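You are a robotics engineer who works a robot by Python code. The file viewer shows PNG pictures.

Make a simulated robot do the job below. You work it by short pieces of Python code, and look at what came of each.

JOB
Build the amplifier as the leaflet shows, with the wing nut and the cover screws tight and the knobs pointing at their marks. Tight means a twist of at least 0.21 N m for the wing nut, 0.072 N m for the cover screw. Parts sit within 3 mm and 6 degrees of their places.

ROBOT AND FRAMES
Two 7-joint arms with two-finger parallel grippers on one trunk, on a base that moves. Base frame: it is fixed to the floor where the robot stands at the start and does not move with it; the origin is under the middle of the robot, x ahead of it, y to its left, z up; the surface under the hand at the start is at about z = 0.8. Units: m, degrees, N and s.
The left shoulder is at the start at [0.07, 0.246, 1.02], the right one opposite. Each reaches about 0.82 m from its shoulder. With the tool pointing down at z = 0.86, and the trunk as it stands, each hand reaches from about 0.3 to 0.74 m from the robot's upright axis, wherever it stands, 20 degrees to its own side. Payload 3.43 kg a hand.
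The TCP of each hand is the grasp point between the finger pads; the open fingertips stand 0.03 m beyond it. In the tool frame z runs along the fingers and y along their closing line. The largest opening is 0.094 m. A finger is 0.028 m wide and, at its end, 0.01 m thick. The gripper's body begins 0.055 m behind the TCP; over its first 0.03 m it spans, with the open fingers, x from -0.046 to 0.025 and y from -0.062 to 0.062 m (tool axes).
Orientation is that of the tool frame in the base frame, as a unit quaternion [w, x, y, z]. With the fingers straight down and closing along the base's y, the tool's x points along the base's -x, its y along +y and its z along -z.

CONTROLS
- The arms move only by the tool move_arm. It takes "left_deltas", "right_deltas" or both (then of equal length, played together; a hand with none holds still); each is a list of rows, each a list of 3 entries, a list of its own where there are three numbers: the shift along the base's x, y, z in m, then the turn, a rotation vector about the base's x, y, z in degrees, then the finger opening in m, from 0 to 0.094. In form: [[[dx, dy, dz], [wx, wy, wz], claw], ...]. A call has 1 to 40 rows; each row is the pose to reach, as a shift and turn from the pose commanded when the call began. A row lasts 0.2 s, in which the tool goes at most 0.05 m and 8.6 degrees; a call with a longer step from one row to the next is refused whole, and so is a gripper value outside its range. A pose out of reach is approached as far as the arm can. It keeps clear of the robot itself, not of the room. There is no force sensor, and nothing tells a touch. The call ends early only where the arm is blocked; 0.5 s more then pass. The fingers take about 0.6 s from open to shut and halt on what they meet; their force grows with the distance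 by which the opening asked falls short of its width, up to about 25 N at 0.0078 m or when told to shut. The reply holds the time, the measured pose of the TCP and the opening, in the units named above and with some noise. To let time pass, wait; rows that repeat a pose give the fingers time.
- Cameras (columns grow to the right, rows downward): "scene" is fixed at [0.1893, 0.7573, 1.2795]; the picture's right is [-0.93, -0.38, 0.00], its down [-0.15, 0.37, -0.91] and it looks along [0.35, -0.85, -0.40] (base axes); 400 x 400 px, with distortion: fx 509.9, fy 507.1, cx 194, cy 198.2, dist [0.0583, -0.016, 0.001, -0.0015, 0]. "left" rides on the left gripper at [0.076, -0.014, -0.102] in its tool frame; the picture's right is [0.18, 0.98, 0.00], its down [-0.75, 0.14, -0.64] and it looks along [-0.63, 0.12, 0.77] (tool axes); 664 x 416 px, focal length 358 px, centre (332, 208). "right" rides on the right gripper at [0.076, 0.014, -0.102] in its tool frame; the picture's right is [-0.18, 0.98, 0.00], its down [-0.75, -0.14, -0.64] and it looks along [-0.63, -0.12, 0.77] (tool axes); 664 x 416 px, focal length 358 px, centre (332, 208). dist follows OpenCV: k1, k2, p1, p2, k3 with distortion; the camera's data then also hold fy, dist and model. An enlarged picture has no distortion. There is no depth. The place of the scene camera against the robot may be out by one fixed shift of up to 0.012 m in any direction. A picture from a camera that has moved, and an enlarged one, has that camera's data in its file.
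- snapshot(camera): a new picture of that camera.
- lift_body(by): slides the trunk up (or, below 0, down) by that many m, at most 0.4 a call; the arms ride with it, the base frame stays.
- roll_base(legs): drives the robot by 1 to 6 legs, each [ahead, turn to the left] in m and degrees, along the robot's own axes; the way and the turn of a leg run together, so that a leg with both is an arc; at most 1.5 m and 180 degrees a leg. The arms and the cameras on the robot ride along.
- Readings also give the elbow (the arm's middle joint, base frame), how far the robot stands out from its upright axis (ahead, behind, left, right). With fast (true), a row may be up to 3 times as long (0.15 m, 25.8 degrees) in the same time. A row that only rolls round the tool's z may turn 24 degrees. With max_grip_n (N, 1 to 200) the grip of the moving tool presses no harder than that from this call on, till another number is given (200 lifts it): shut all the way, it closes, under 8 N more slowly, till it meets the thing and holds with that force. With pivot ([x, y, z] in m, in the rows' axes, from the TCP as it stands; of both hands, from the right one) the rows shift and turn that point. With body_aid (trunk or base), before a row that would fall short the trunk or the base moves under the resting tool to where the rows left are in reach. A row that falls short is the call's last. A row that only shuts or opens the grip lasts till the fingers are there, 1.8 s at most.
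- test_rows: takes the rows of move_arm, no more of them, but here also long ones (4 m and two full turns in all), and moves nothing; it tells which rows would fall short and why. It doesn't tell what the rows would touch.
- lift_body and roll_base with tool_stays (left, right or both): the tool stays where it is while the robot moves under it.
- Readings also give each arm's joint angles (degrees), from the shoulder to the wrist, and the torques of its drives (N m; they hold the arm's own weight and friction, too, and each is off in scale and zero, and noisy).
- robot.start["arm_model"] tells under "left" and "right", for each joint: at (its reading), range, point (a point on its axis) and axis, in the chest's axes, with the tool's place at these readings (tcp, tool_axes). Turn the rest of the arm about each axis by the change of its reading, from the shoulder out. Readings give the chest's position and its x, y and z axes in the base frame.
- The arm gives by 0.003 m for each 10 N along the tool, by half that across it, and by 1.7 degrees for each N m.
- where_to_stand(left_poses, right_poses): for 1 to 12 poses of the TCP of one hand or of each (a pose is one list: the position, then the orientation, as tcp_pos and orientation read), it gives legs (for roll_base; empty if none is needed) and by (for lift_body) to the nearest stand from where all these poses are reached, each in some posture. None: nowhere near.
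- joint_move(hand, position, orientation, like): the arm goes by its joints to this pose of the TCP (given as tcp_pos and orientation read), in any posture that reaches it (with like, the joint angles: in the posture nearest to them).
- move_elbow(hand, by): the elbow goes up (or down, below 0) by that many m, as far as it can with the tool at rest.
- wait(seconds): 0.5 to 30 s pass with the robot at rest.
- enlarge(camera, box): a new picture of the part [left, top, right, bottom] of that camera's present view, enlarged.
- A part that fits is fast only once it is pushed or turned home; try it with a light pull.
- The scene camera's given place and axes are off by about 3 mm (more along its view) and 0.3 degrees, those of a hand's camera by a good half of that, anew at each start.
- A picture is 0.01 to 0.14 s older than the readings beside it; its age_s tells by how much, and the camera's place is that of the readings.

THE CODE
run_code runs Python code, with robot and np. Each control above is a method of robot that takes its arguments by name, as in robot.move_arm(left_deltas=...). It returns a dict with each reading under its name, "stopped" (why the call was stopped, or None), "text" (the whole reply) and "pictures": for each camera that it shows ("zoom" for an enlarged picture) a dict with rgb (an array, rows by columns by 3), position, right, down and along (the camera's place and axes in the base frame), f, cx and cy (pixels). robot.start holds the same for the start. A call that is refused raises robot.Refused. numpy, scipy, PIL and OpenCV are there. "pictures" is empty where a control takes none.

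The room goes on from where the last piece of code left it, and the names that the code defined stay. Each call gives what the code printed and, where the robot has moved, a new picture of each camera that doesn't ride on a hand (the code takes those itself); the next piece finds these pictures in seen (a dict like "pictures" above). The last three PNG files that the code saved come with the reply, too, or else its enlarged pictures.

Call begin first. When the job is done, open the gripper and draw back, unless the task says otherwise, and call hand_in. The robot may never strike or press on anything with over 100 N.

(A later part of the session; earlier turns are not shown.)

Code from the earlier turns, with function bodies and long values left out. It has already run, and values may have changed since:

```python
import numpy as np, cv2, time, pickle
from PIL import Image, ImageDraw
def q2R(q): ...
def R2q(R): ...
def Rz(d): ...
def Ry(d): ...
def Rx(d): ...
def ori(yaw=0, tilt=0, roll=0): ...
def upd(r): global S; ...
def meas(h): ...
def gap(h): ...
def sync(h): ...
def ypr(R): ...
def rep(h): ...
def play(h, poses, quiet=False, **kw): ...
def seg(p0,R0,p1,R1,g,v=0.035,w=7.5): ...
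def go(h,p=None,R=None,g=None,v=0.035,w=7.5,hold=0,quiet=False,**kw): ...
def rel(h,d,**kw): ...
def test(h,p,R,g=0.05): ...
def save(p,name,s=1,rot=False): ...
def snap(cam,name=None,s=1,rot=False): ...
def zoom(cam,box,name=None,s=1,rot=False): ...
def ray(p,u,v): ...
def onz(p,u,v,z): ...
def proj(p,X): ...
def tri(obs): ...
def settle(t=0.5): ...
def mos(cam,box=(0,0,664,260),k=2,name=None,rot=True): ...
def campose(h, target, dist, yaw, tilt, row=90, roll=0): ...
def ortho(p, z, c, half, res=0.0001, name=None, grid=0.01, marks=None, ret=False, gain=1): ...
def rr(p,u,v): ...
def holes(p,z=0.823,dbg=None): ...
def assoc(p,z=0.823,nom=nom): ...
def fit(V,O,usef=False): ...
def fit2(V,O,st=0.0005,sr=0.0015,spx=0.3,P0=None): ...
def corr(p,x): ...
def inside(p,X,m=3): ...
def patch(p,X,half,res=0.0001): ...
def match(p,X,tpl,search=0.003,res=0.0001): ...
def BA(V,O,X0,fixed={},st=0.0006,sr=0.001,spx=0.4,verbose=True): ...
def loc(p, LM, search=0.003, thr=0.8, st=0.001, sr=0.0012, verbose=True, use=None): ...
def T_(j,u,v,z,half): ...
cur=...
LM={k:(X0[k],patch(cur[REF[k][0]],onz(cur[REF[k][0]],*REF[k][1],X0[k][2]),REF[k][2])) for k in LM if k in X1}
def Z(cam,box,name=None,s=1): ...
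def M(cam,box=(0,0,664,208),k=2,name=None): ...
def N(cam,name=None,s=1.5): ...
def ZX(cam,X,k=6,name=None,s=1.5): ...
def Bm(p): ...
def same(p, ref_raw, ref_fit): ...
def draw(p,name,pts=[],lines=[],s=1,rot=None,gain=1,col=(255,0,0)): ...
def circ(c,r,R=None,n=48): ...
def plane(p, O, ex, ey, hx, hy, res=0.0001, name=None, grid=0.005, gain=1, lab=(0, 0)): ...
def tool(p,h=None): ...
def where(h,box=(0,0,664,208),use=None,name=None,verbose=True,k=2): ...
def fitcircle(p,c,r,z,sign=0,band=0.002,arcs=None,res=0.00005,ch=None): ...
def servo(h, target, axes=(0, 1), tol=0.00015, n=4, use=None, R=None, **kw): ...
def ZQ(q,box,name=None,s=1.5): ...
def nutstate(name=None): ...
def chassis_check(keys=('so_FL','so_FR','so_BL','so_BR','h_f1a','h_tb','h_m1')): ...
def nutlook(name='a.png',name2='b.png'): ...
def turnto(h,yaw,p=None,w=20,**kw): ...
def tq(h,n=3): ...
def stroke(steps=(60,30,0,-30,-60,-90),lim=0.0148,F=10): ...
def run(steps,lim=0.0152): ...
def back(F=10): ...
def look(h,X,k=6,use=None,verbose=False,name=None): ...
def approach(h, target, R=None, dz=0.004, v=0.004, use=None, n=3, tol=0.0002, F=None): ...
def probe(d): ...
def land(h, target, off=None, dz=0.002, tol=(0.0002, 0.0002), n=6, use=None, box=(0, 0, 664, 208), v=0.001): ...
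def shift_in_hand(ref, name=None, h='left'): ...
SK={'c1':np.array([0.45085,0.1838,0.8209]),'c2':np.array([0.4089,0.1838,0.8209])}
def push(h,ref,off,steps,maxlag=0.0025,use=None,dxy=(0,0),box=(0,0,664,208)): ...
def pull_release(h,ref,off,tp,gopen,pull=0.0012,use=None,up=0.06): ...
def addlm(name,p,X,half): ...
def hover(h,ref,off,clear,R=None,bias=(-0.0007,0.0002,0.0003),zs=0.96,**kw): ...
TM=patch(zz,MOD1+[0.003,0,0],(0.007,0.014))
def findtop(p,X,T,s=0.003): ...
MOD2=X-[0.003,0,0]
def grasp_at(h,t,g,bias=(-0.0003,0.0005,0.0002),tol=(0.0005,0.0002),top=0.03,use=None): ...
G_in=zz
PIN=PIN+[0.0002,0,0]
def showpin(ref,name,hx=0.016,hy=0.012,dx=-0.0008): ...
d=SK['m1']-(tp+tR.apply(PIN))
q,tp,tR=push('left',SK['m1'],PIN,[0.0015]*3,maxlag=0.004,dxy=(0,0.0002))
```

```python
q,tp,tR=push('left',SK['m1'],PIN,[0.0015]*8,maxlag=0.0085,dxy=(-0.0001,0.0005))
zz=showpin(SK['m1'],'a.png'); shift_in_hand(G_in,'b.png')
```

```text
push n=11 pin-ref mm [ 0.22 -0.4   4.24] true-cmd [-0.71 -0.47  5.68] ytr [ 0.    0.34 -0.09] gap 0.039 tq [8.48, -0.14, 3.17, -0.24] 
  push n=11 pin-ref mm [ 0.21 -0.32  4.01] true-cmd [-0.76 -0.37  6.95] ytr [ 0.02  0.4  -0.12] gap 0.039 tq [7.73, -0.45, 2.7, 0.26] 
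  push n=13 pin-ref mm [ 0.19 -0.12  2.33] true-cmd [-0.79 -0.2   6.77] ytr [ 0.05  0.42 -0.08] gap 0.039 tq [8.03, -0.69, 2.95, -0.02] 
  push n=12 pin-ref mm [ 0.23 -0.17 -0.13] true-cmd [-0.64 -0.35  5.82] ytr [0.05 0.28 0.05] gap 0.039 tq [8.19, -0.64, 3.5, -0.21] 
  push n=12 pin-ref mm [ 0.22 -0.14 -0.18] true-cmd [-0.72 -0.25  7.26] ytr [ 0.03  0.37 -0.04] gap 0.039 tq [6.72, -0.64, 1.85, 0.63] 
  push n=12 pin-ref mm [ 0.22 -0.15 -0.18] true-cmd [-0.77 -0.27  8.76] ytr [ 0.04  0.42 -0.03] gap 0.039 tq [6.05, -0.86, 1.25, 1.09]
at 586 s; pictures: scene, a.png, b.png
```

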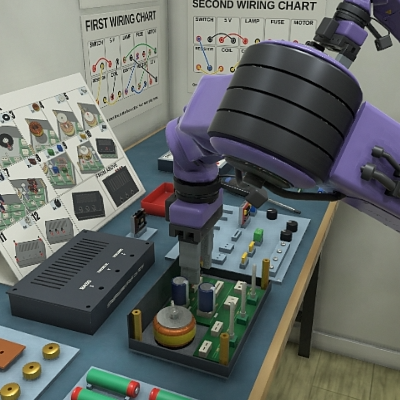

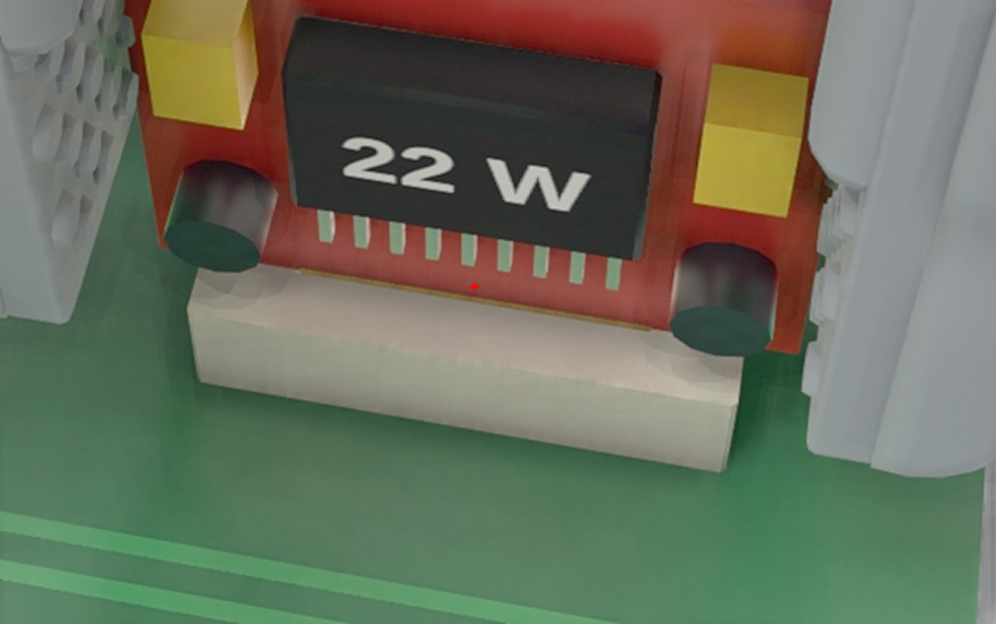

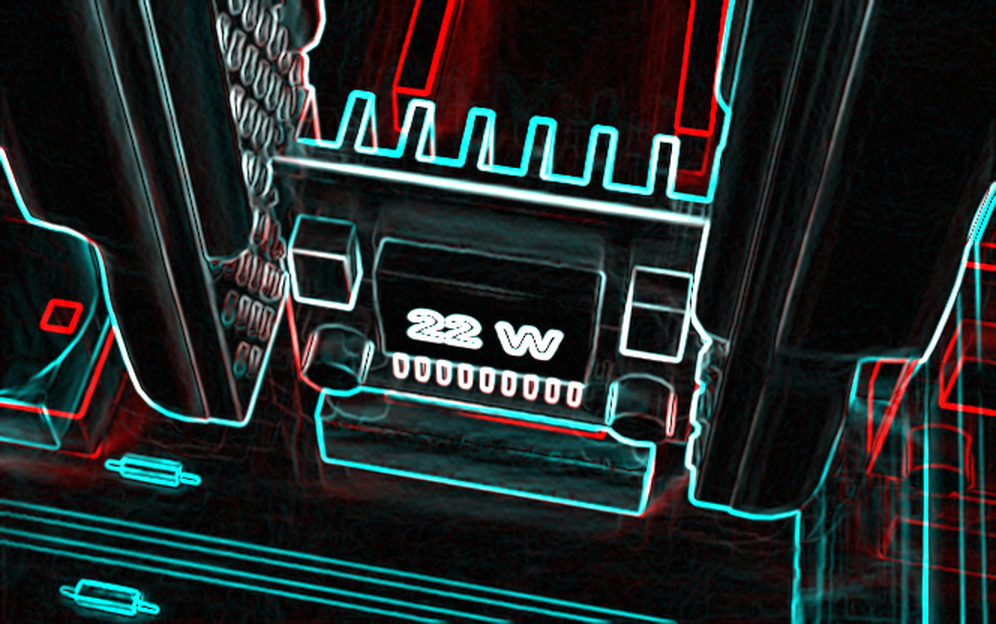

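```python
PIN_m1=PIN+[0.0002,0,0]; G_m1=G_in
pull_release('left',SK['m1'],PIN,tp,0.043,pull=0.0016)
settle(); q,zz,tp,tR=look('left',SK['m1']+[0,0,0.02],3,name='a.png')
X,sc=findtop(zz,SK['m1']+[0.003,0,0.0358],TM); print(X,sc)
LM.pop('h_m1'); LM.pop('p_tr4',None)
addlm('a_mod1',zz,X,(0.007,0.014))
go('left',[0.4424,-0.1207,0.95],g=0.0445)
q,tp,tR=grasp_at('left',[0.4424,-0.1207,0.8607],0.0445)
q,z0,tp0,tR0=look('left',MOD2-[0,0,0.018],3)
X0_,sc=findtop(z0,MOD2+[0.003,0,0],TM); print('before',X0_,sc)
save(q,'b.png',1,True)
```

```text
pull: rose mm -0.01 true-cmd [ 0.03  0.02 -1.21]
[0.4515 0.1277 0.8567] 0.6091523766517639
left t=595.5 p [ 0.4415 -0.1208  0.9503] ytr [-0.    0.11  0.11] gap 0.0449 err mm [-0.9 -0.1  0.3] deg [ 0.11 -0.11  0.  ] stopped: None
  land n=5 off mm [ 0.99  0.07 -0.14] ytr [ 0.03  0.23 -0.01]
  land n=5 off mm [-0.45  0.16  0.01] ytr [0.03 0.15 0.  ]
before [ 0.4477 -0.1208  0.8507] 0.8504919409751892
at 602 s; pictures: scene, a.png, b.png
```

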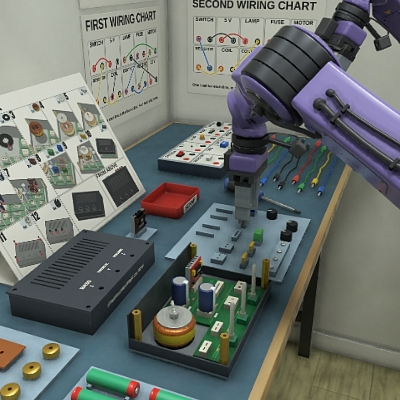

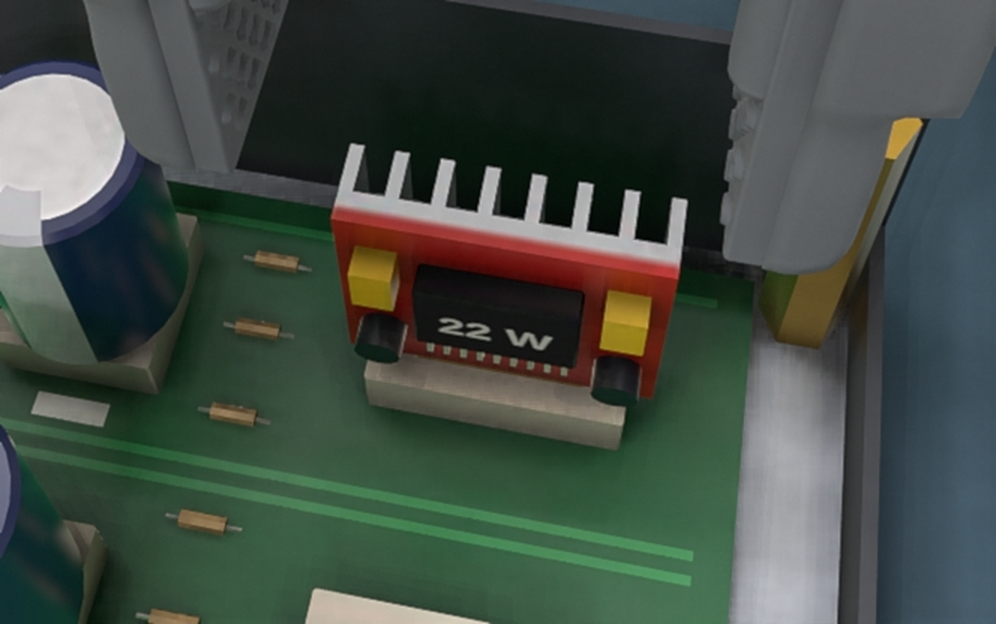

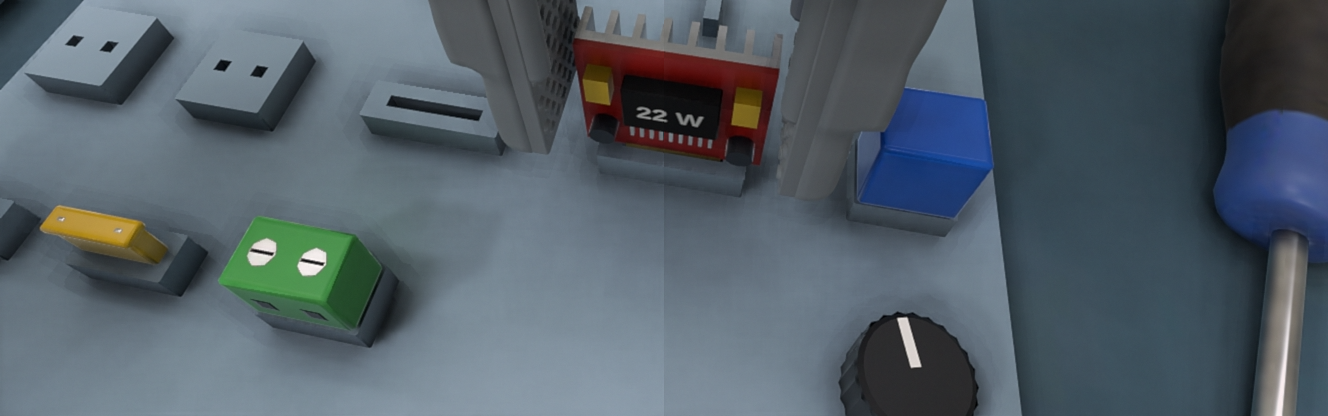

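```python
go('left',g=0.0,max_grip_n=25); settle()
q,zz,tp,tR=look('left',MOD2-[0,0,0.018],3,verbose=True)
G_in=zz; PIN=tR.inv().apply(np.array([0.4444,-0.1208,0.8149])-tp); print(PIN,PIN_m1)
rel('left',[0,0,0.012],v=0.002,quiet=True); rel('left',[0,0,0.03],v=0.01,quiet=True); go('left',[0.446,-0.12,0.96],quiet=True); settle()
shift_in_hand(G_in,'a.png'); shift_in_hand(G_m1,'b.png')
q,tp,tR=where('left'); addlm('t_hm2',q,[0.4443,-0.1208,0.8149],(0.003,0.013))
q,tp,tR=hover('left',SK['m2'],PIN,0.0088,tol=(0.0002,0.0002),n=10)
zz=showpin(SK['m2'],'c.png')
```

```text
left t=602.4 p [ 0.4419 -0.1215  0.8597] ytr [0.   0.23 0.  ] gap 0.0387 err mm [-1.8 -0.4 -0.7] deg [ 0.   -0.23  0.  ] stopped: None
loc n=5/6 med 0.17 px dpos mm [-0.67 -0.79  1.67] deg [-0.06  0.02  0.01]
 true tcp [ 0.4427 -0.1206  0.8607] -cmd mm [-0.97  0.55  0.31] ytr [0.02 0.17 0.01]
[-0.0015 -0.0002  0.0458] [-0.0015  0.      0.0458]
loc n=9/10 med 0.15 px dpos mm [ 0.16 -0.39  0.42] deg [-0.01 -0.02  0.02]
 true tcp [ 0.4451 -0.1192  0.9604] -cmd mm [-0.94  0.75  0.43] ytr [ 0.    0.17 -0.01]
  land n=20 off mm [-0.11  0.32 -0.7 ] ytr [0.03 0.16 0.04]
  land n=20 off mm [-0.05 -0.36  0.03] ytr [0.03 0.16 0.05]
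  land n=20 off mm [-0.21 -0.13  0.18] ytr [0.03 0.16 0.05]
  land n=20 off mm [0.45 0.45 0.7 ] ytr [0.02 0.16 0.05]
  land n=20 off mm [ 0.65 -0.33  0.07] ytr [0.02 0.16 0.04]
  land n=19 off mm [ 0.03  0.06 -0.16] ytr [0.02 0.16 0.05]
at 621 s; pictures: scene, a.png, b.png, c.png
```

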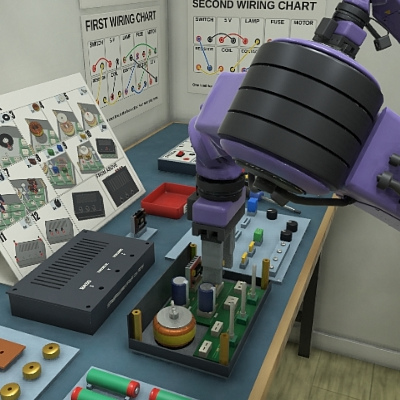

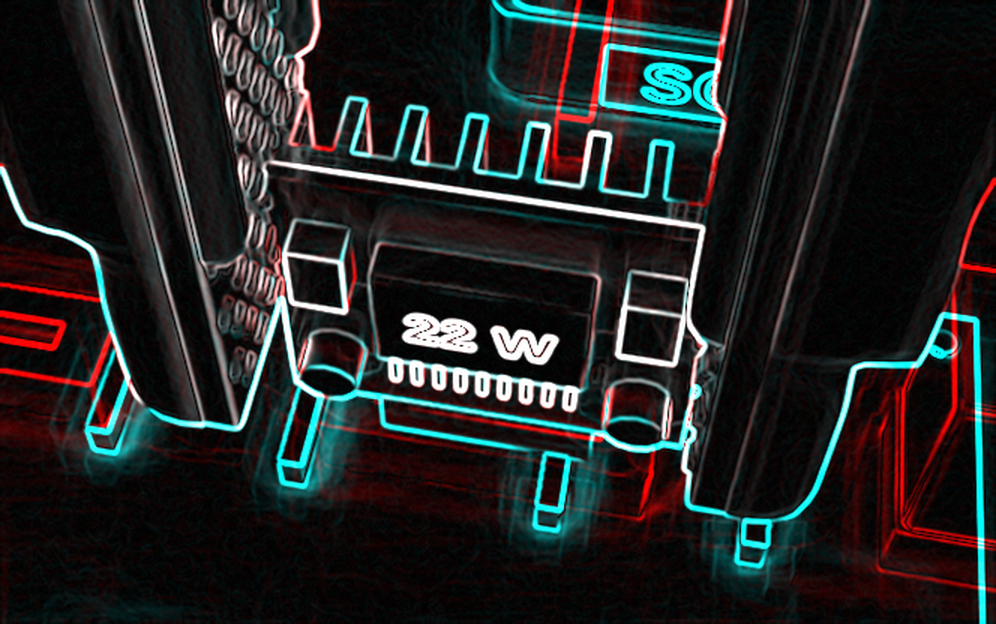

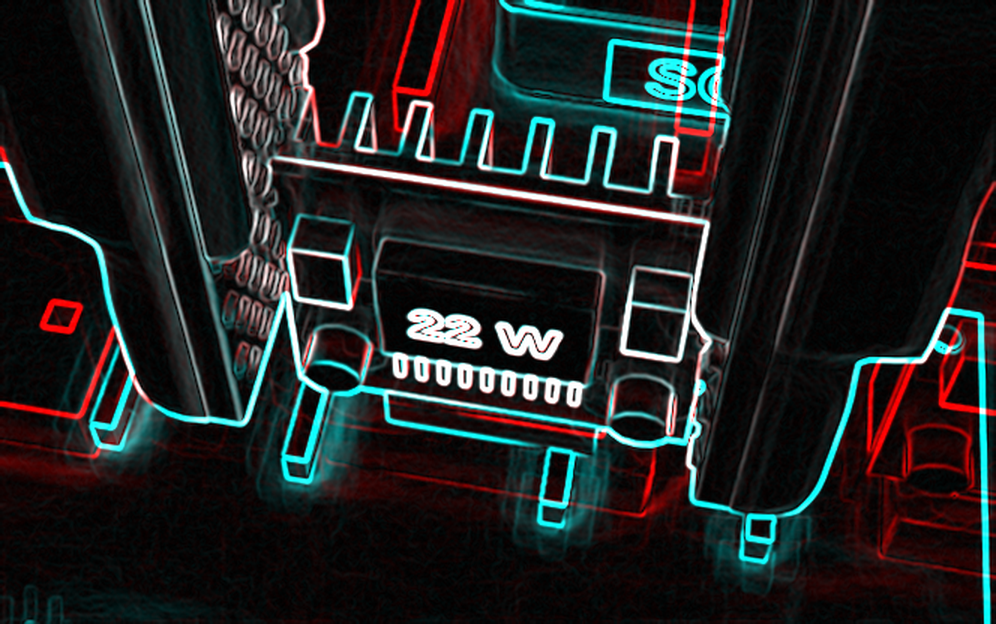

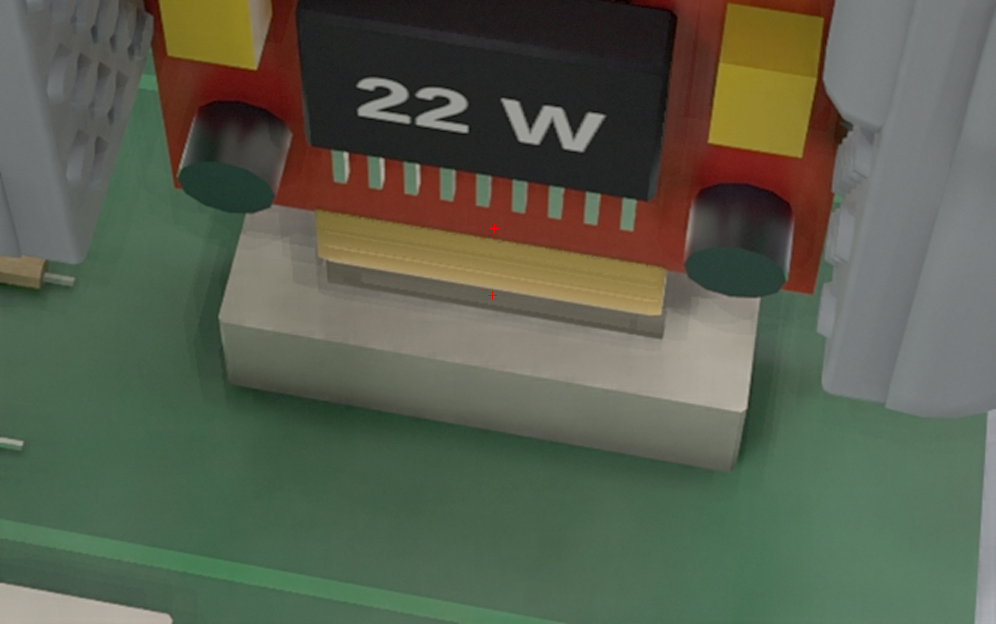

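```python
PIN=PIN_m1
q,tp,tR=push('left',SK['m2'],PIN,[0.002,0.0015,0.0015,0.0015],maxlag=0.0028)
zz=showpin(SK['m2'],'a.png')
```

```text
push n=19 pin-ref mm [ 0.18 -0.01  6.99] true-cmd [-0.69 -0.17  0.9 ] ytr [0.02 0.22 0.04] gap 0.0387 tq [11.44, 0.46, 6.39, -2.04] 
  push n=19 pin-ref mm [ 0.19 -0.13  6.29] true-cmd [-0.66 -0.31  1.71] ytr [0.03 0.19 0.07] gap 0.0387 tq [11.18, 0.05, 6.03, -1.72] 
  push n=19 pin-ref mm [ 0.18 -0.29  5.42] true-cmd [-0.7  -0.48  2.33] ytr [0.03 0.25 0.08] gap 0.0387 tq [10.37, -0.22, 5.55, -1.53] 
  push n=19 pin-ref mm [ 0.17 -0.24  5.1 ] true-cmd [-0.81 -0.32  3.51] ytr [ 0.03  0.36 -0.06] gap 0.0387 tq [9.61, 0.25, 4.52, -1.08]
at 626 s; pictures: scene, a.png
```

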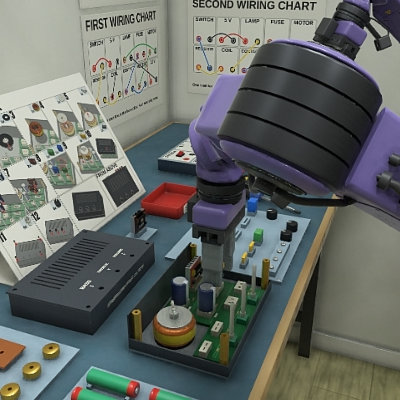

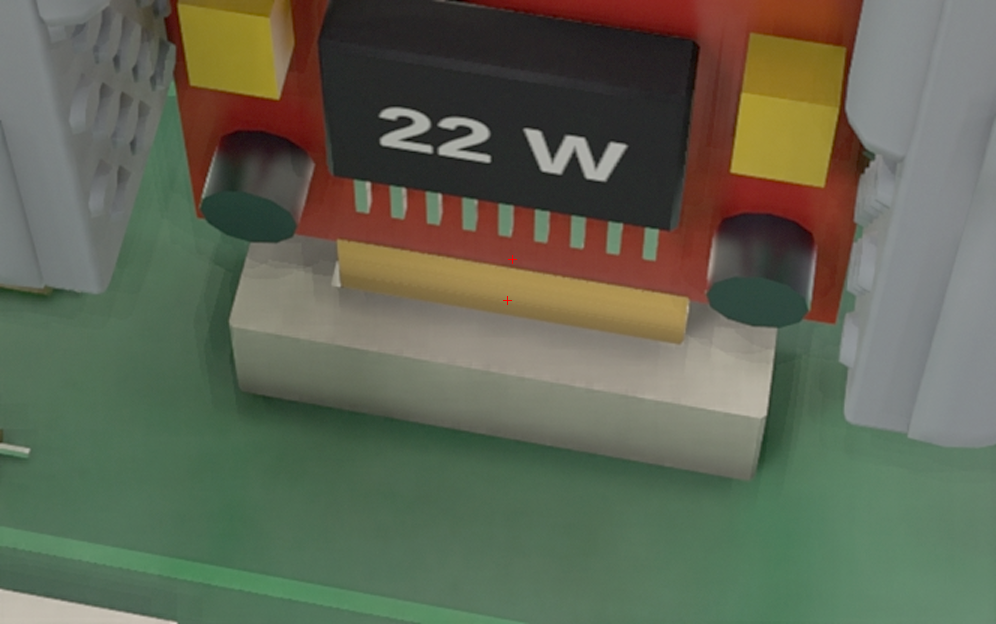

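```python
q,tp,tR=push('left',SK['m2'],PIN,[0.0015]*8,maxlag=0.0082,dxy=(0,0.0003))
zz=showpin(SK['m2'],'a.png')
if (tp+tR.apply(PIN)-SK['m2'])[2]<0.0003:
    pull_release('left',SK['m2'],PIN,tp,0.043,pull=0.0016)
    LM.pop('h_m2'); settle()
    q,zz,tp,tR=look('left',SK['m2']+[0,0,0.02],3,name='b.png')
    addlm('a_mod2',zz,SK['m2']+[0.003,0,0.0358],(0.007,0.014))
    go('left',[0.43,0.0,0.95],g=0.03,quiet=True); go('left',[0.445,-0.172,0.95],quiet=True); go('left',[0.445,-0.172,0.905],quiet=True); settle()
    qr,zr,tp,tR=look('left',[0.446,-0.172,0.825],4,verbose=True,name='c.png')
```

```text
push n=19 pin-ref mm [ 0.16 -0.2   4.75] true-cmd [-0.88 -0.56  4.66] ytr [ 0.04  0.43 -0.08] gap 0.0387 tq [8.86, -0.09, 3.59, -0.66] 
  push n=17 pin-ref mm [ 0.16 -0.15  3.73] true-cmd [-0.91 -0.51  5.14] ytr [ 0.05  0.47 -0.08] gap 0.0387 tq [8.34, -0.5, 3.19, -0.3] 
  push n=18 pin-ref mm [ 0.15 -0.14  3.26] true-cmd [-0.95 -0.52  6.17] ytr [ 0.05  0.52 -0.06] gap 0.0387 tq [7.34, -0.87, 2.52, -0.17] 
  push n=18 pin-ref mm [ 0.14 -0.15  2.74] true-cmd [-0.99 -0.53  7.14] ytr [ 0.05  0.55 -0.06] gap 0.0387 tq [6.82, -1.01, 2.02, 0.26] 
  push n=19 pin-ref mm [ 0.18 -0.07 -0.35] true-cmd [-0.88 -0.47  5.56] ytr [ 0.06  0.46 -0.02] gap 0.0387 tq [7.71, -0.61, 2.97, 0.08] 
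  push n=19 pin-ref mm [ 0.18 -0.06 -0.36] true-cmd [-0.92 -0.48  7.04] ytr [ 0.06  0.51 -0.01] gap 0.0387 tq [7.0, -0.79, 2.06, 0.17] 
  push n=19 pin-ref mm [ 0.18 -0.06 -0.4 ] true-cmd [-0.98 -0.5   8.51] ytr [0.06 0.59 0.01] gap 0.0387 tq [5.53, -1.17, 0.87, 1.02] 
  pull: rose mm 0.02 true-cmd [-0.12  0.06 -1.18]
loc n=7/7 med 0.14 px dpos mm [0.21 0.47 0.69] deg [-0.04  0.12 -0.04]
 true tcp [ 0.4449 -0.1708  0.9053] -cmd mm [-0.05  1.24  0.3 ] ytr [0.01 0.3  0.1 ]
at 645 s; pictures: scene, a.png, b.png, c.png
```

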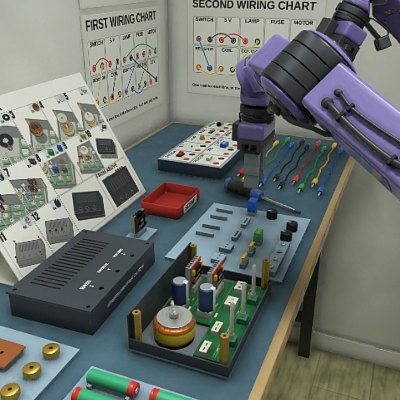

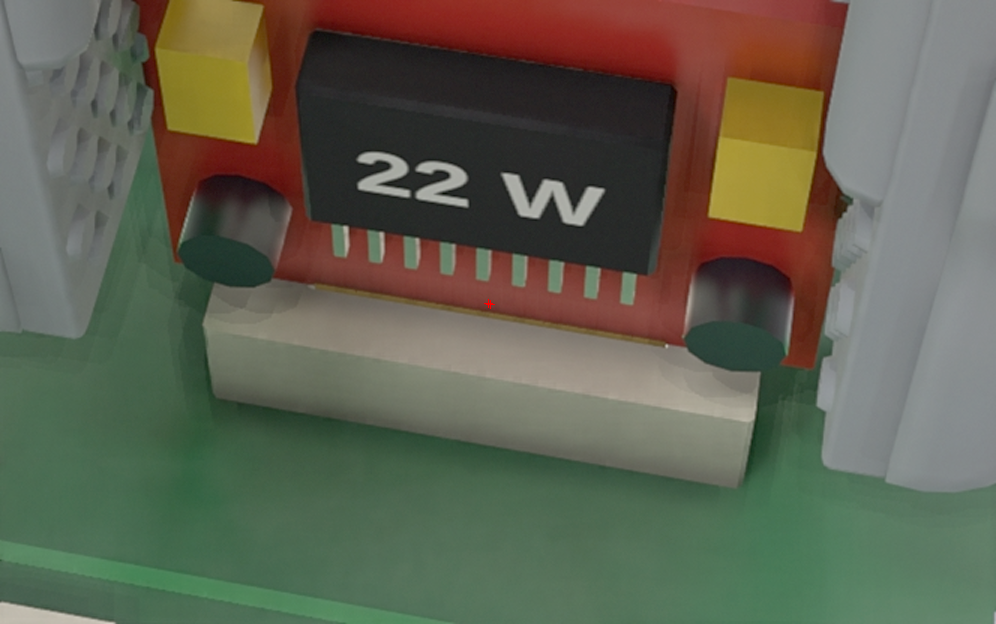

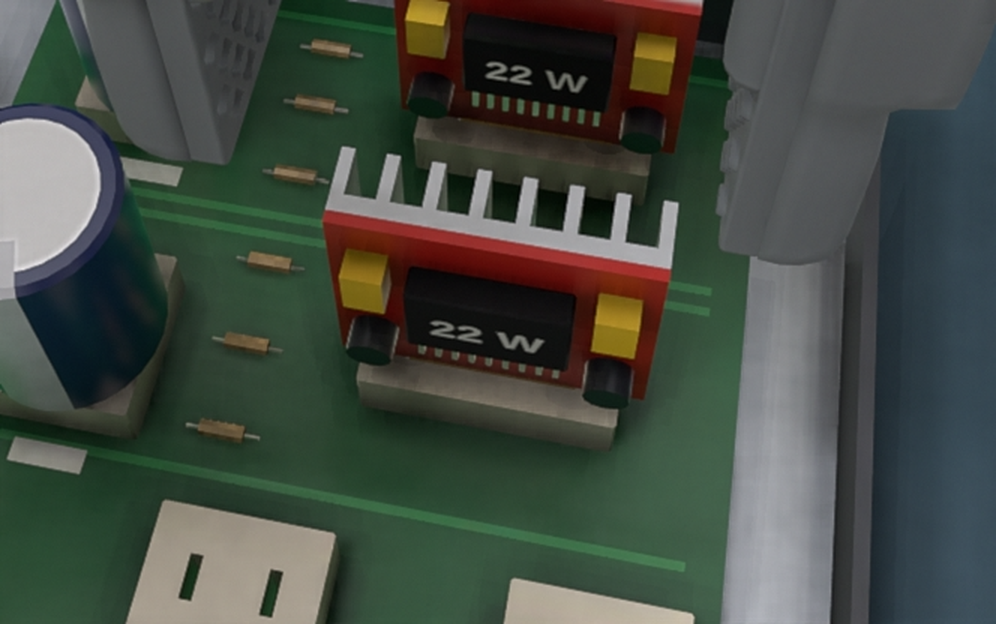

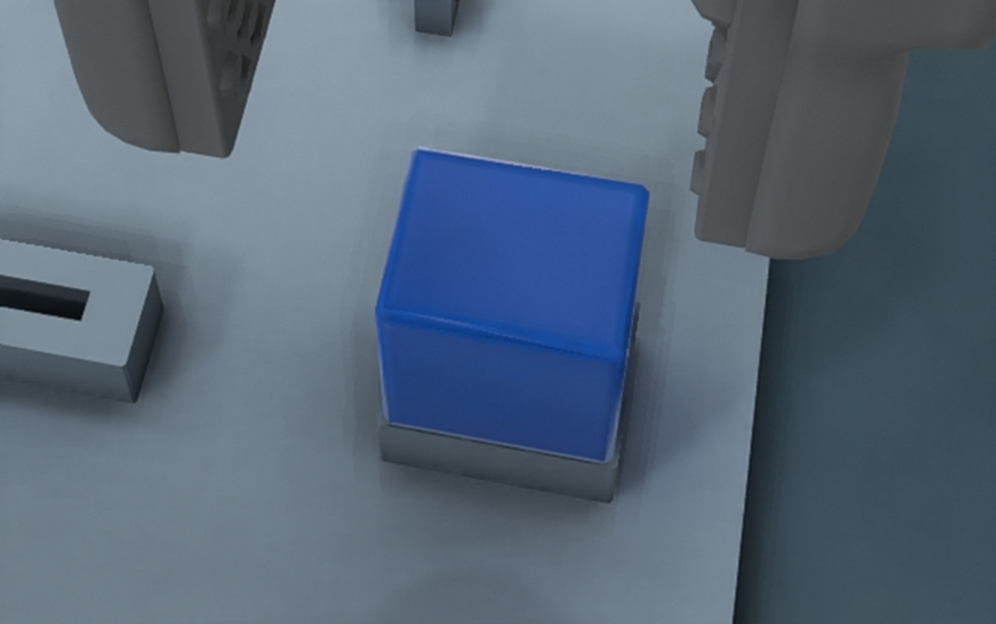

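```python
def rs(p,u,v,s=1.5): return rr(p,u/s,v/s)
for a,b in (((416,150),(1036,187)),((648,187),(1093,187)),((622,356),(1102,211))):
    print(tri([rs(zr,*a),rr(cur[12],*b)]))
ortho(zr,0.8149,(0.443,-0.172),(0.015,0.018),0.00006,'a.png',grid=0.005)
go('left',[0.4003,-0.0568,0.93],quiet=True); go('left',[0.4003,-0.0568,0.885],quiet=True); settle()
qt,zt,tp,tR=look('left',[0.4003,-0.0568,0.823],4,verbose=True)
ortho(zt,0.8319,(0.398,-0.0568),(0.018,0.018),0.00006,'b.png',grid=0.005)
```

```text
(array([ 0.454 , -0.1629,  0.839 ]), array([0.4885, 0.4885]))
(array([ 0.4541, -0.183 ,  0.8389]), array([0.335, 0.335]))
(array([ 0.4436, -0.1841,  0.8352]), array([3.4353, 3.4353]))
loc n=8/10 med 0.19 px dpos mm [ 0.08 -0.3  -0.43] deg [-0.15 -0.06  0.05]
 true tcp [ 0.4003 -0.0561  0.8861] -cmd mm [0.03 0.71 1.11] ytr [-0.    0.03  0.03]
at 648 s; pictures: scene, a.png, b.png
```

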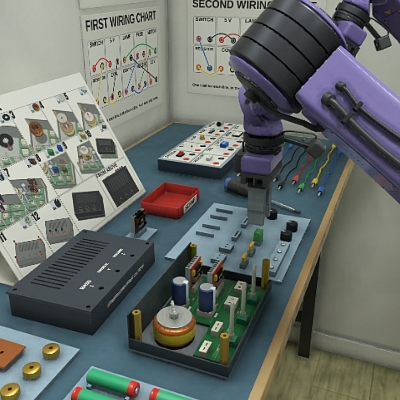

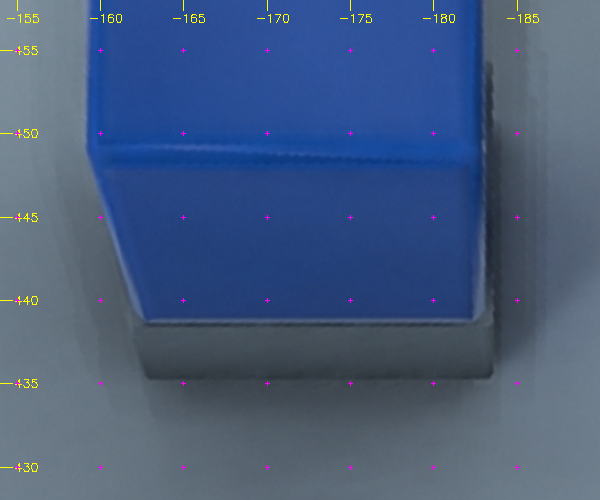

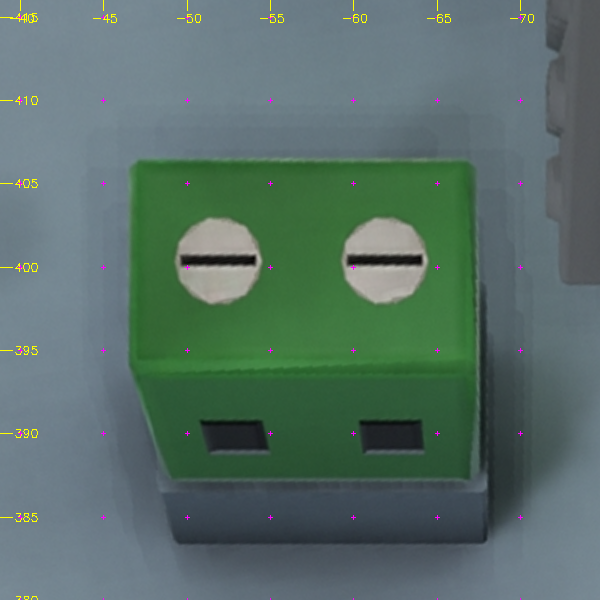

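```python
TER=np.array([0.4004,-0.05685,0.8149])
tA,tB=LM.pop('t_tA'),LM.pop('t_tB')
def pick(X,tcp,g,look_dz=0.008,k=4,zup=0.96):
    global G_in,PIN,z_before
    q,tp,tR=grasp_at('left',tcp,g)
    q,z_before,tp0,tR0=look('left',X+[0,0,look_dz],k)
    go('left',g=0.0,max_grip_n=25,quiet=True); settle()
    q,zz,tp,tR=look('left',X+[0,0,look_dz],k,verbose=True); print('gap',gap('left'))
    G_in=zz; PIN=tR.inv().apply(X-tp); print('PIN',PIN)
    a=ortho(z_before,X[2]+look_dz*2,X,0.018,0.00006,grid=0.005,gain=1.4); b=ortho(zz,X[2]+look_dz*2,X,0.018,0.00006,grid=0.005,gain=1.4)
    Image.fromarray(np.hstack([a,b])).save('a.png')
    rel('left',[0,0,0.012],v=0.002,quiet=True); rel('left',[0,0,0.03],v=0.01,quiet=True); go('left',[X[0],X[1],zup],quiet=True); settle()
    shift_in_hand(G_in,'b.png')
    q,zz,tp,tR=look('left',X,5,verbose=True)
    ortho(zz,X[2],X,(0.012,0.018),0.00005,'c.png',grid=0.005,gain=1.5,marks=[X[:2]])
    return zz
zz=pick(TER,[0.4004,-0.05685,0.849],0.026,look_dz=0.0085)
```

```text
land n=3 off mm [-0.56  0.05 -0.08] ytr [-0.01 -0.06  0.06]
  land n=3 off mm [ 0.65 -0.08 -0.17] ytr [-0.03 -0.05  0.05]
  land n=3 off mm [ 0.47  0.37 -0.13] ytr [-0.   -0.04  0.05]
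  land n=3 off mm [-0.05 -0.35 -0.44] ytr [ 0.   -0.03  0.12]
  land n=3 off mm [-0.23  0.1  -0.48] ytr [ 0.   -0.04  0.11]
loc n=3/3 med 0.28 px dpos mm [ 0.17 -0.22  0.97] deg [ 0.01 -0.04  0.06]
 true tcp [ 0.4007 -0.0571  0.8495] -cmd mm [0.13 0.24 1.01] ytr [ 0.   -0.07  0.1 ]
gap 0.0199
PIN [0.0003 0.0002 0.0346]
loc n=19/20 med 0.32 px dpos mm [ 0.87  0.61 -0.76] deg [-0.13  0.03  0.08]
 true tcp [ 0.3991 -0.0567  0.9611] -cmd mm [-1.25  0.14  1.09] ytr [0.02 0.05 0.05]
at 665 s; pictures: scene, a.png, b.png, c.png
```

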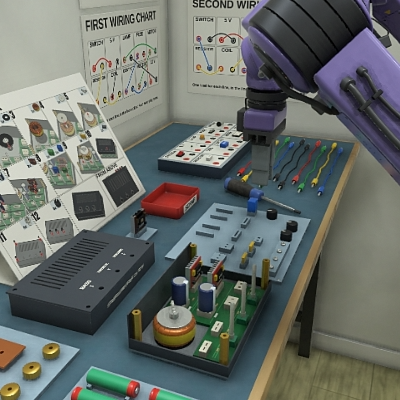

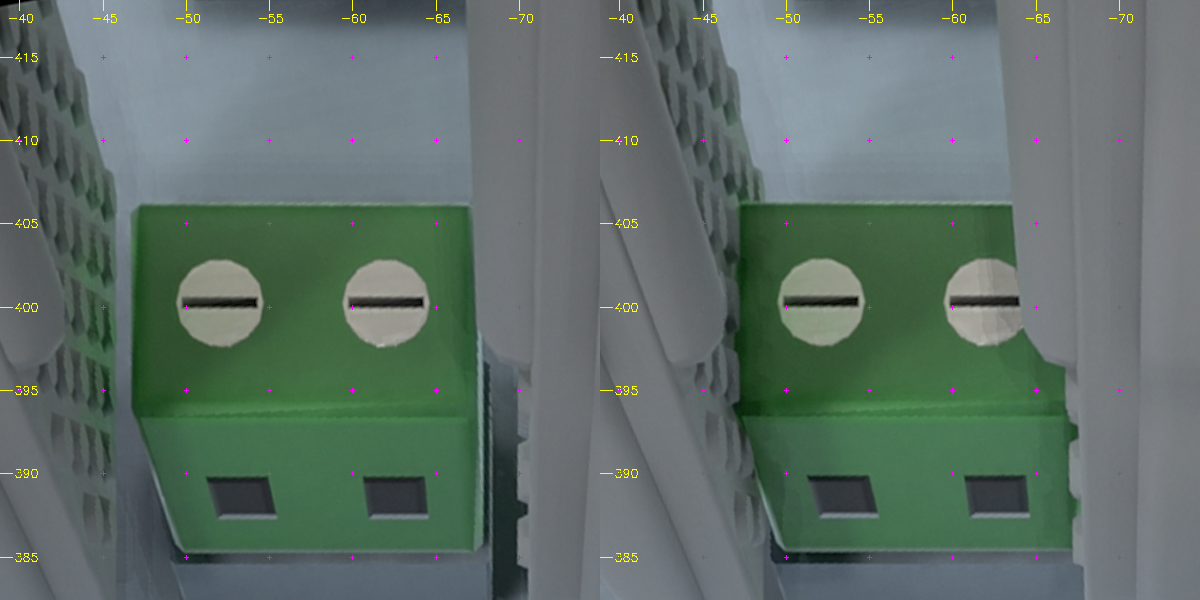

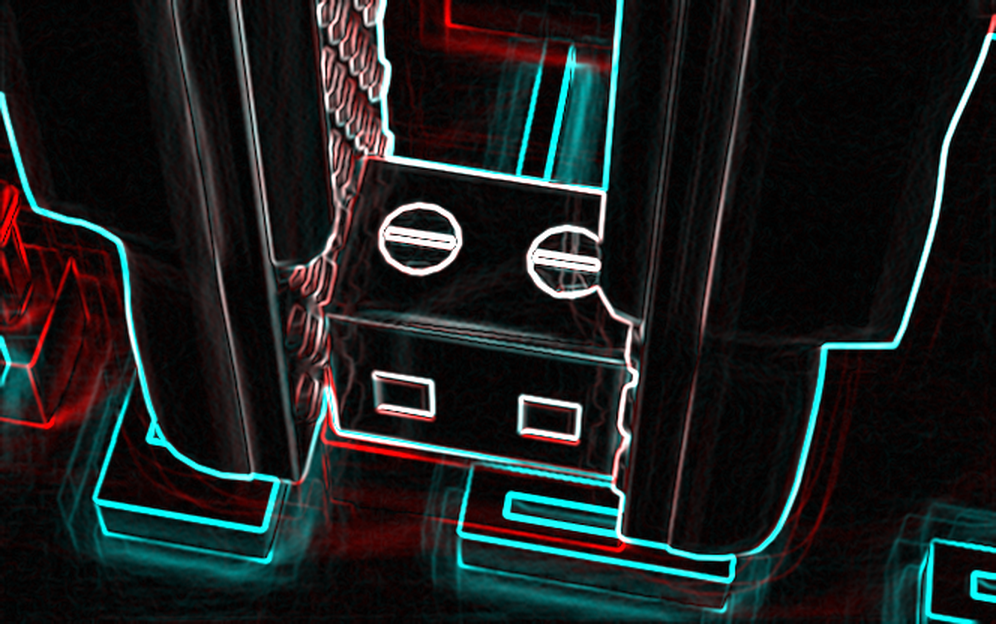

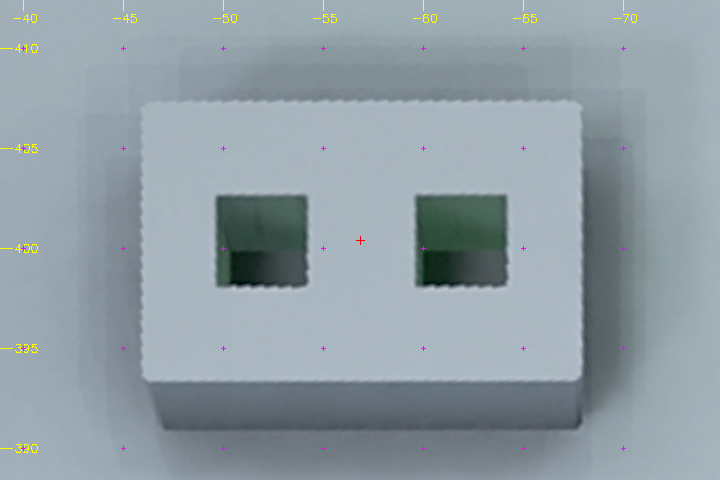

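```python
addlm('t_ht',zz,[0.4004,-0.0569,0.8149],(0.004,0.009))
PIN[1]=0.0
SK['t']=np.array([0.38115,0.10985,0.8209]); SK['r']=np.array([0.38105,0.15385,0.8209])
q,tp,tR=hover('left',SK['t'],PIN,0.0088,tol=(0.0002,0.0002),n=10)
save(q,'b.png',1,True)
d=SK['t']-(tp+tR.apply(PIN))
if np.abs(d[:2]).max()<0.00025:
    q,tp,tR=push('left',SK['t'],PIN,[0.002,0.0015,0.0015,0.0015],maxlag=0.0028)
zz=showpin(SK['t'],'a.png')
```

```text
land n=11 off mm [-0.43 -0.3  -0.09] ytr [ 0.05 -0.    0.12]
  land n=11 off mm [0.32 0.3  0.28] ytr [ 0.05 -0.    0.1 ]
  land n=11 off mm [ 0.17  0.51 -0.01] ytr [ 0.06 -0.01  0.11]
  land n=10 off mm [ 0.38 -0.26 -0.79] ytr [ 0.05 -0.01  0.11]
  land n=11 off mm [-0.57 -0.25 -0.39] ytr [0.05 0.   0.11]
  land n=11 off mm [-0.8   0.   -0.41] ytr [0.05 0.01 0.1 ]
  land n=11 off mm [ 0.35 -0.29 -0.04] ytr [0.05 0.   0.11]
  land n=12 off mm [ 0.17 -0.21  0.34] ytr [0.05 0.   0.11]
  land n=10 off mm [-0.07  0.14 -0.05] ytr [0.05 0.   0.11]
  push n=11 pin-ref mm [ 0.19 -0.27  6.58] true-cmd [-0.03  0.14  0.58] ytr [0.05 0.   0.11] gap 0.0199 tq [11.29, 0.87, 6.41, -2.07] 
  push n=11 pin-ref mm [-0.84 -0.8   5.64] true-cmd [-1.06 -0.37  1.14] ytr [0.02 0.01 0.05] gap 0.0199 tq [11.5, 0.94, 6.58, -2.04] 
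  push n=11 pin-ref mm [-0.49 -0.37  4.2 ] true-cmd [-0.79  0.07  1.21] ytr [0.06 0.14 0.05] gap 0.0199 tq [10.94, 0.6, 6.03, -1.28] 
  push n=8 pin-ref mm [-0.27 -0.18  1.87] true-cmd [-0.47  0.21  0.37] ytr [ 0.04 -0.01  0.12] gap 0.0199 tq [11.16, 0.68, 6.74, -1.81]
at 690 s; pictures: scene, b.png, a.png
```

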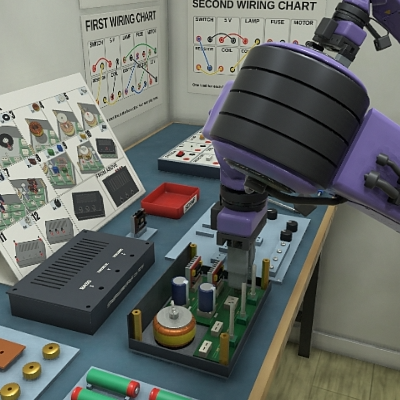

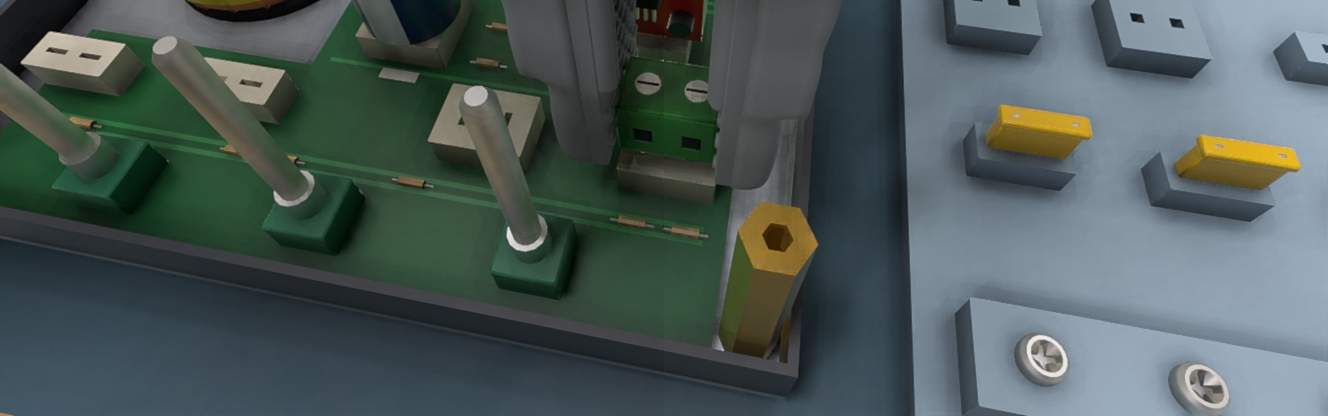

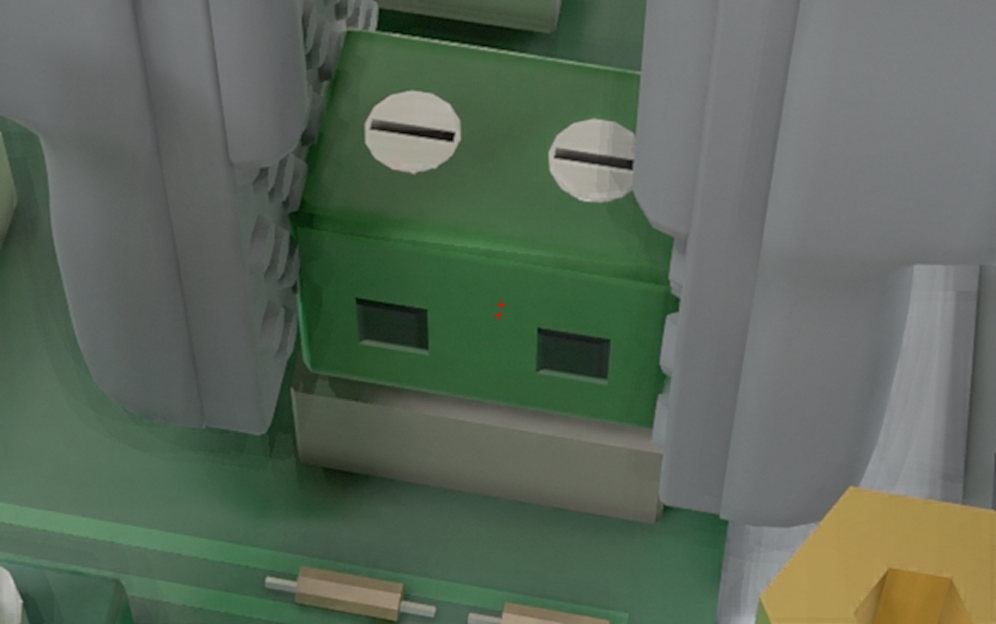

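```python
for k in ('h_ta','h_tb'): LM.pop(k,None)
q,tp,tR=push('left',SK['t'],PIN,[0.0015]*8,maxlag=0.0075,dxy=(0.0002,0.0001))
zz=showpin(SK['t'],'a.png'); shift_in_hand(G_in,'b.png')
```

```text
push n=9 pin-ref mm [-0.21 -0.2   0.8 ] true-cmd [-0.61  0.12  0.8 ] ytr [ 0.03 -0.04  0.09] gap 0.0199 tq [11.46, 0.74, 6.57, -1.88] 
  push n=9 pin-ref mm [-0.03  0.05  0.42] true-cmd [-0.45  0.36  1.93] ytr [0.03 0.01 0.09] gap 0.0199 tq [10.78, 0.41, 6.19, -1.51] 
  push n=9 pin-ref mm [-0.04  0.05  0.41] true-cmd [-0.47  0.38  3.42] ytr [0.03 0.03 0.08] gap 0.0199 tq [9.65, 0.38, 5.23, -1.05] 
  push n=9 pin-ref mm [-0.03  0.05  0.4 ] true-cmd [-0.49  0.37  4.9 ] ytr [0.03 0.06 0.08] gap 0.0199 tq [8.4, -0.34, 4.12, -0.58] 
  push n=9 pin-ref mm [-0.04  0.04  0.42] true-cmd [-0.51  0.36  6.43] ytr [0.02 0.08 0.07] gap 0.0199 tq [7.77, -0.64, 3.4, -0.16] 
  push n=9 pin-ref mm [-0.05  0.03  0.42] true-cmd [-0.54  0.36  7.93] ytr [0.01 0.12 0.08] gap 0.0199 tq [6.26, -1.03, 2.14, 0.51]
at 696 s; pictures: scene, a.png, b.png
```

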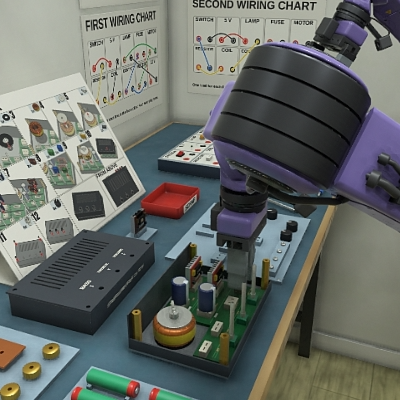

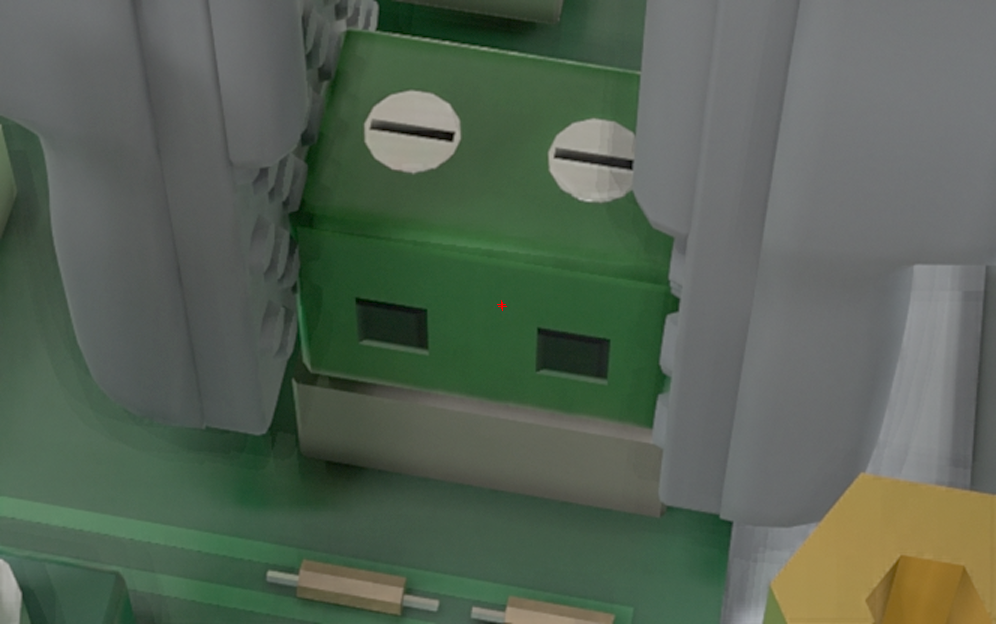

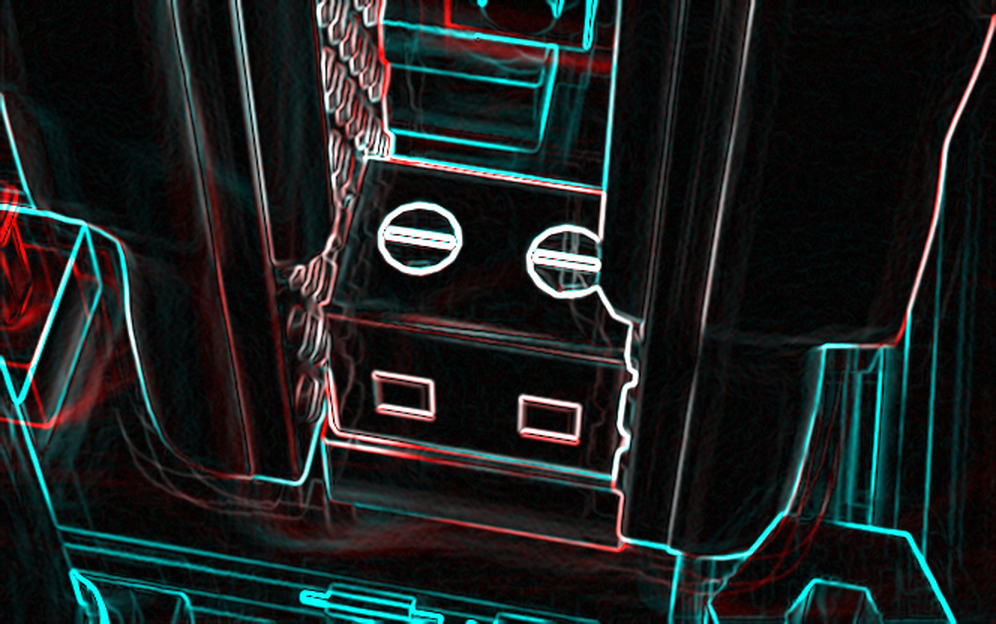

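```python
pull_release('left',SK['t'],PIN,tp,0.0245,pull=0.0016,up=0.08)
settle(); q,zz,tp,tR=look('left',SK['t']+[0,0,0.01],4)
for nm,t,dy in (('a_tA',tA,0.005),('a_tB',tB,-0.005)):
    X,sc=findtop(zz,SK['t']+[0,dy,0.017],t[1]); print(X,sc); LM[nm]=(X,t[1])
REL=np.array([0.4464,-0.1728,0.8149])
go('left',[0.43,0.0,0.95],g=0.026,quiet=True); go('left',[0.4444,-0.1728,0.94],quiet=True)
zz=pick(REL,[0.4444,-0.1728,0.853],0.026,look_dz=0.012)
```

```text
pull: rose mm -0.01 true-cmd [-0.31  0.07 -1.21]
[0.3812 0.1149 0.8379] 0.9860360622406006
[0.3812 0.105  0.8379] 0.9869702458381653
  land n=3 off mm [-0.32 -0.46 -0.41] ytr [ 0.03 -0.07 -0.05]
  land n=3 off mm [0.27 0.48 0.38] ytr [ 0.12 -0.06  0.12]
  land n=3 off mm [0.2 0.4 0. ] ytr [ 0.11 -0.06  0.13]
  land n=3 off mm [-0.07 -0.11 -0.46] ytr [0.02 0.07 0.  ]
loc n=3/3 med 0.02 px dpos mm [-0.26  1.65 -0.06] deg [-0.    0.01  0.  ]
 true tcp [ 0.4445 -0.1729  0.8533] -cmd mm [-0.04  0.47  0.73] ytr [0.02 0.07 0.02]
gap 0.0201
PIN [-0.0018  0.0001  0.0384]
loc n=6/6 med 0.08 px dpos mm [-0.11  1.29  0.24] deg [-0.    0.04 -0.01]
 true tcp [ 0.4463 -0.1719  0.9602] -cmd mm [-0.11  0.88  0.17] ytr [0.04 0.01 0.15]
at 721 s; pictures: scene, a.png, b.png, c.png
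```

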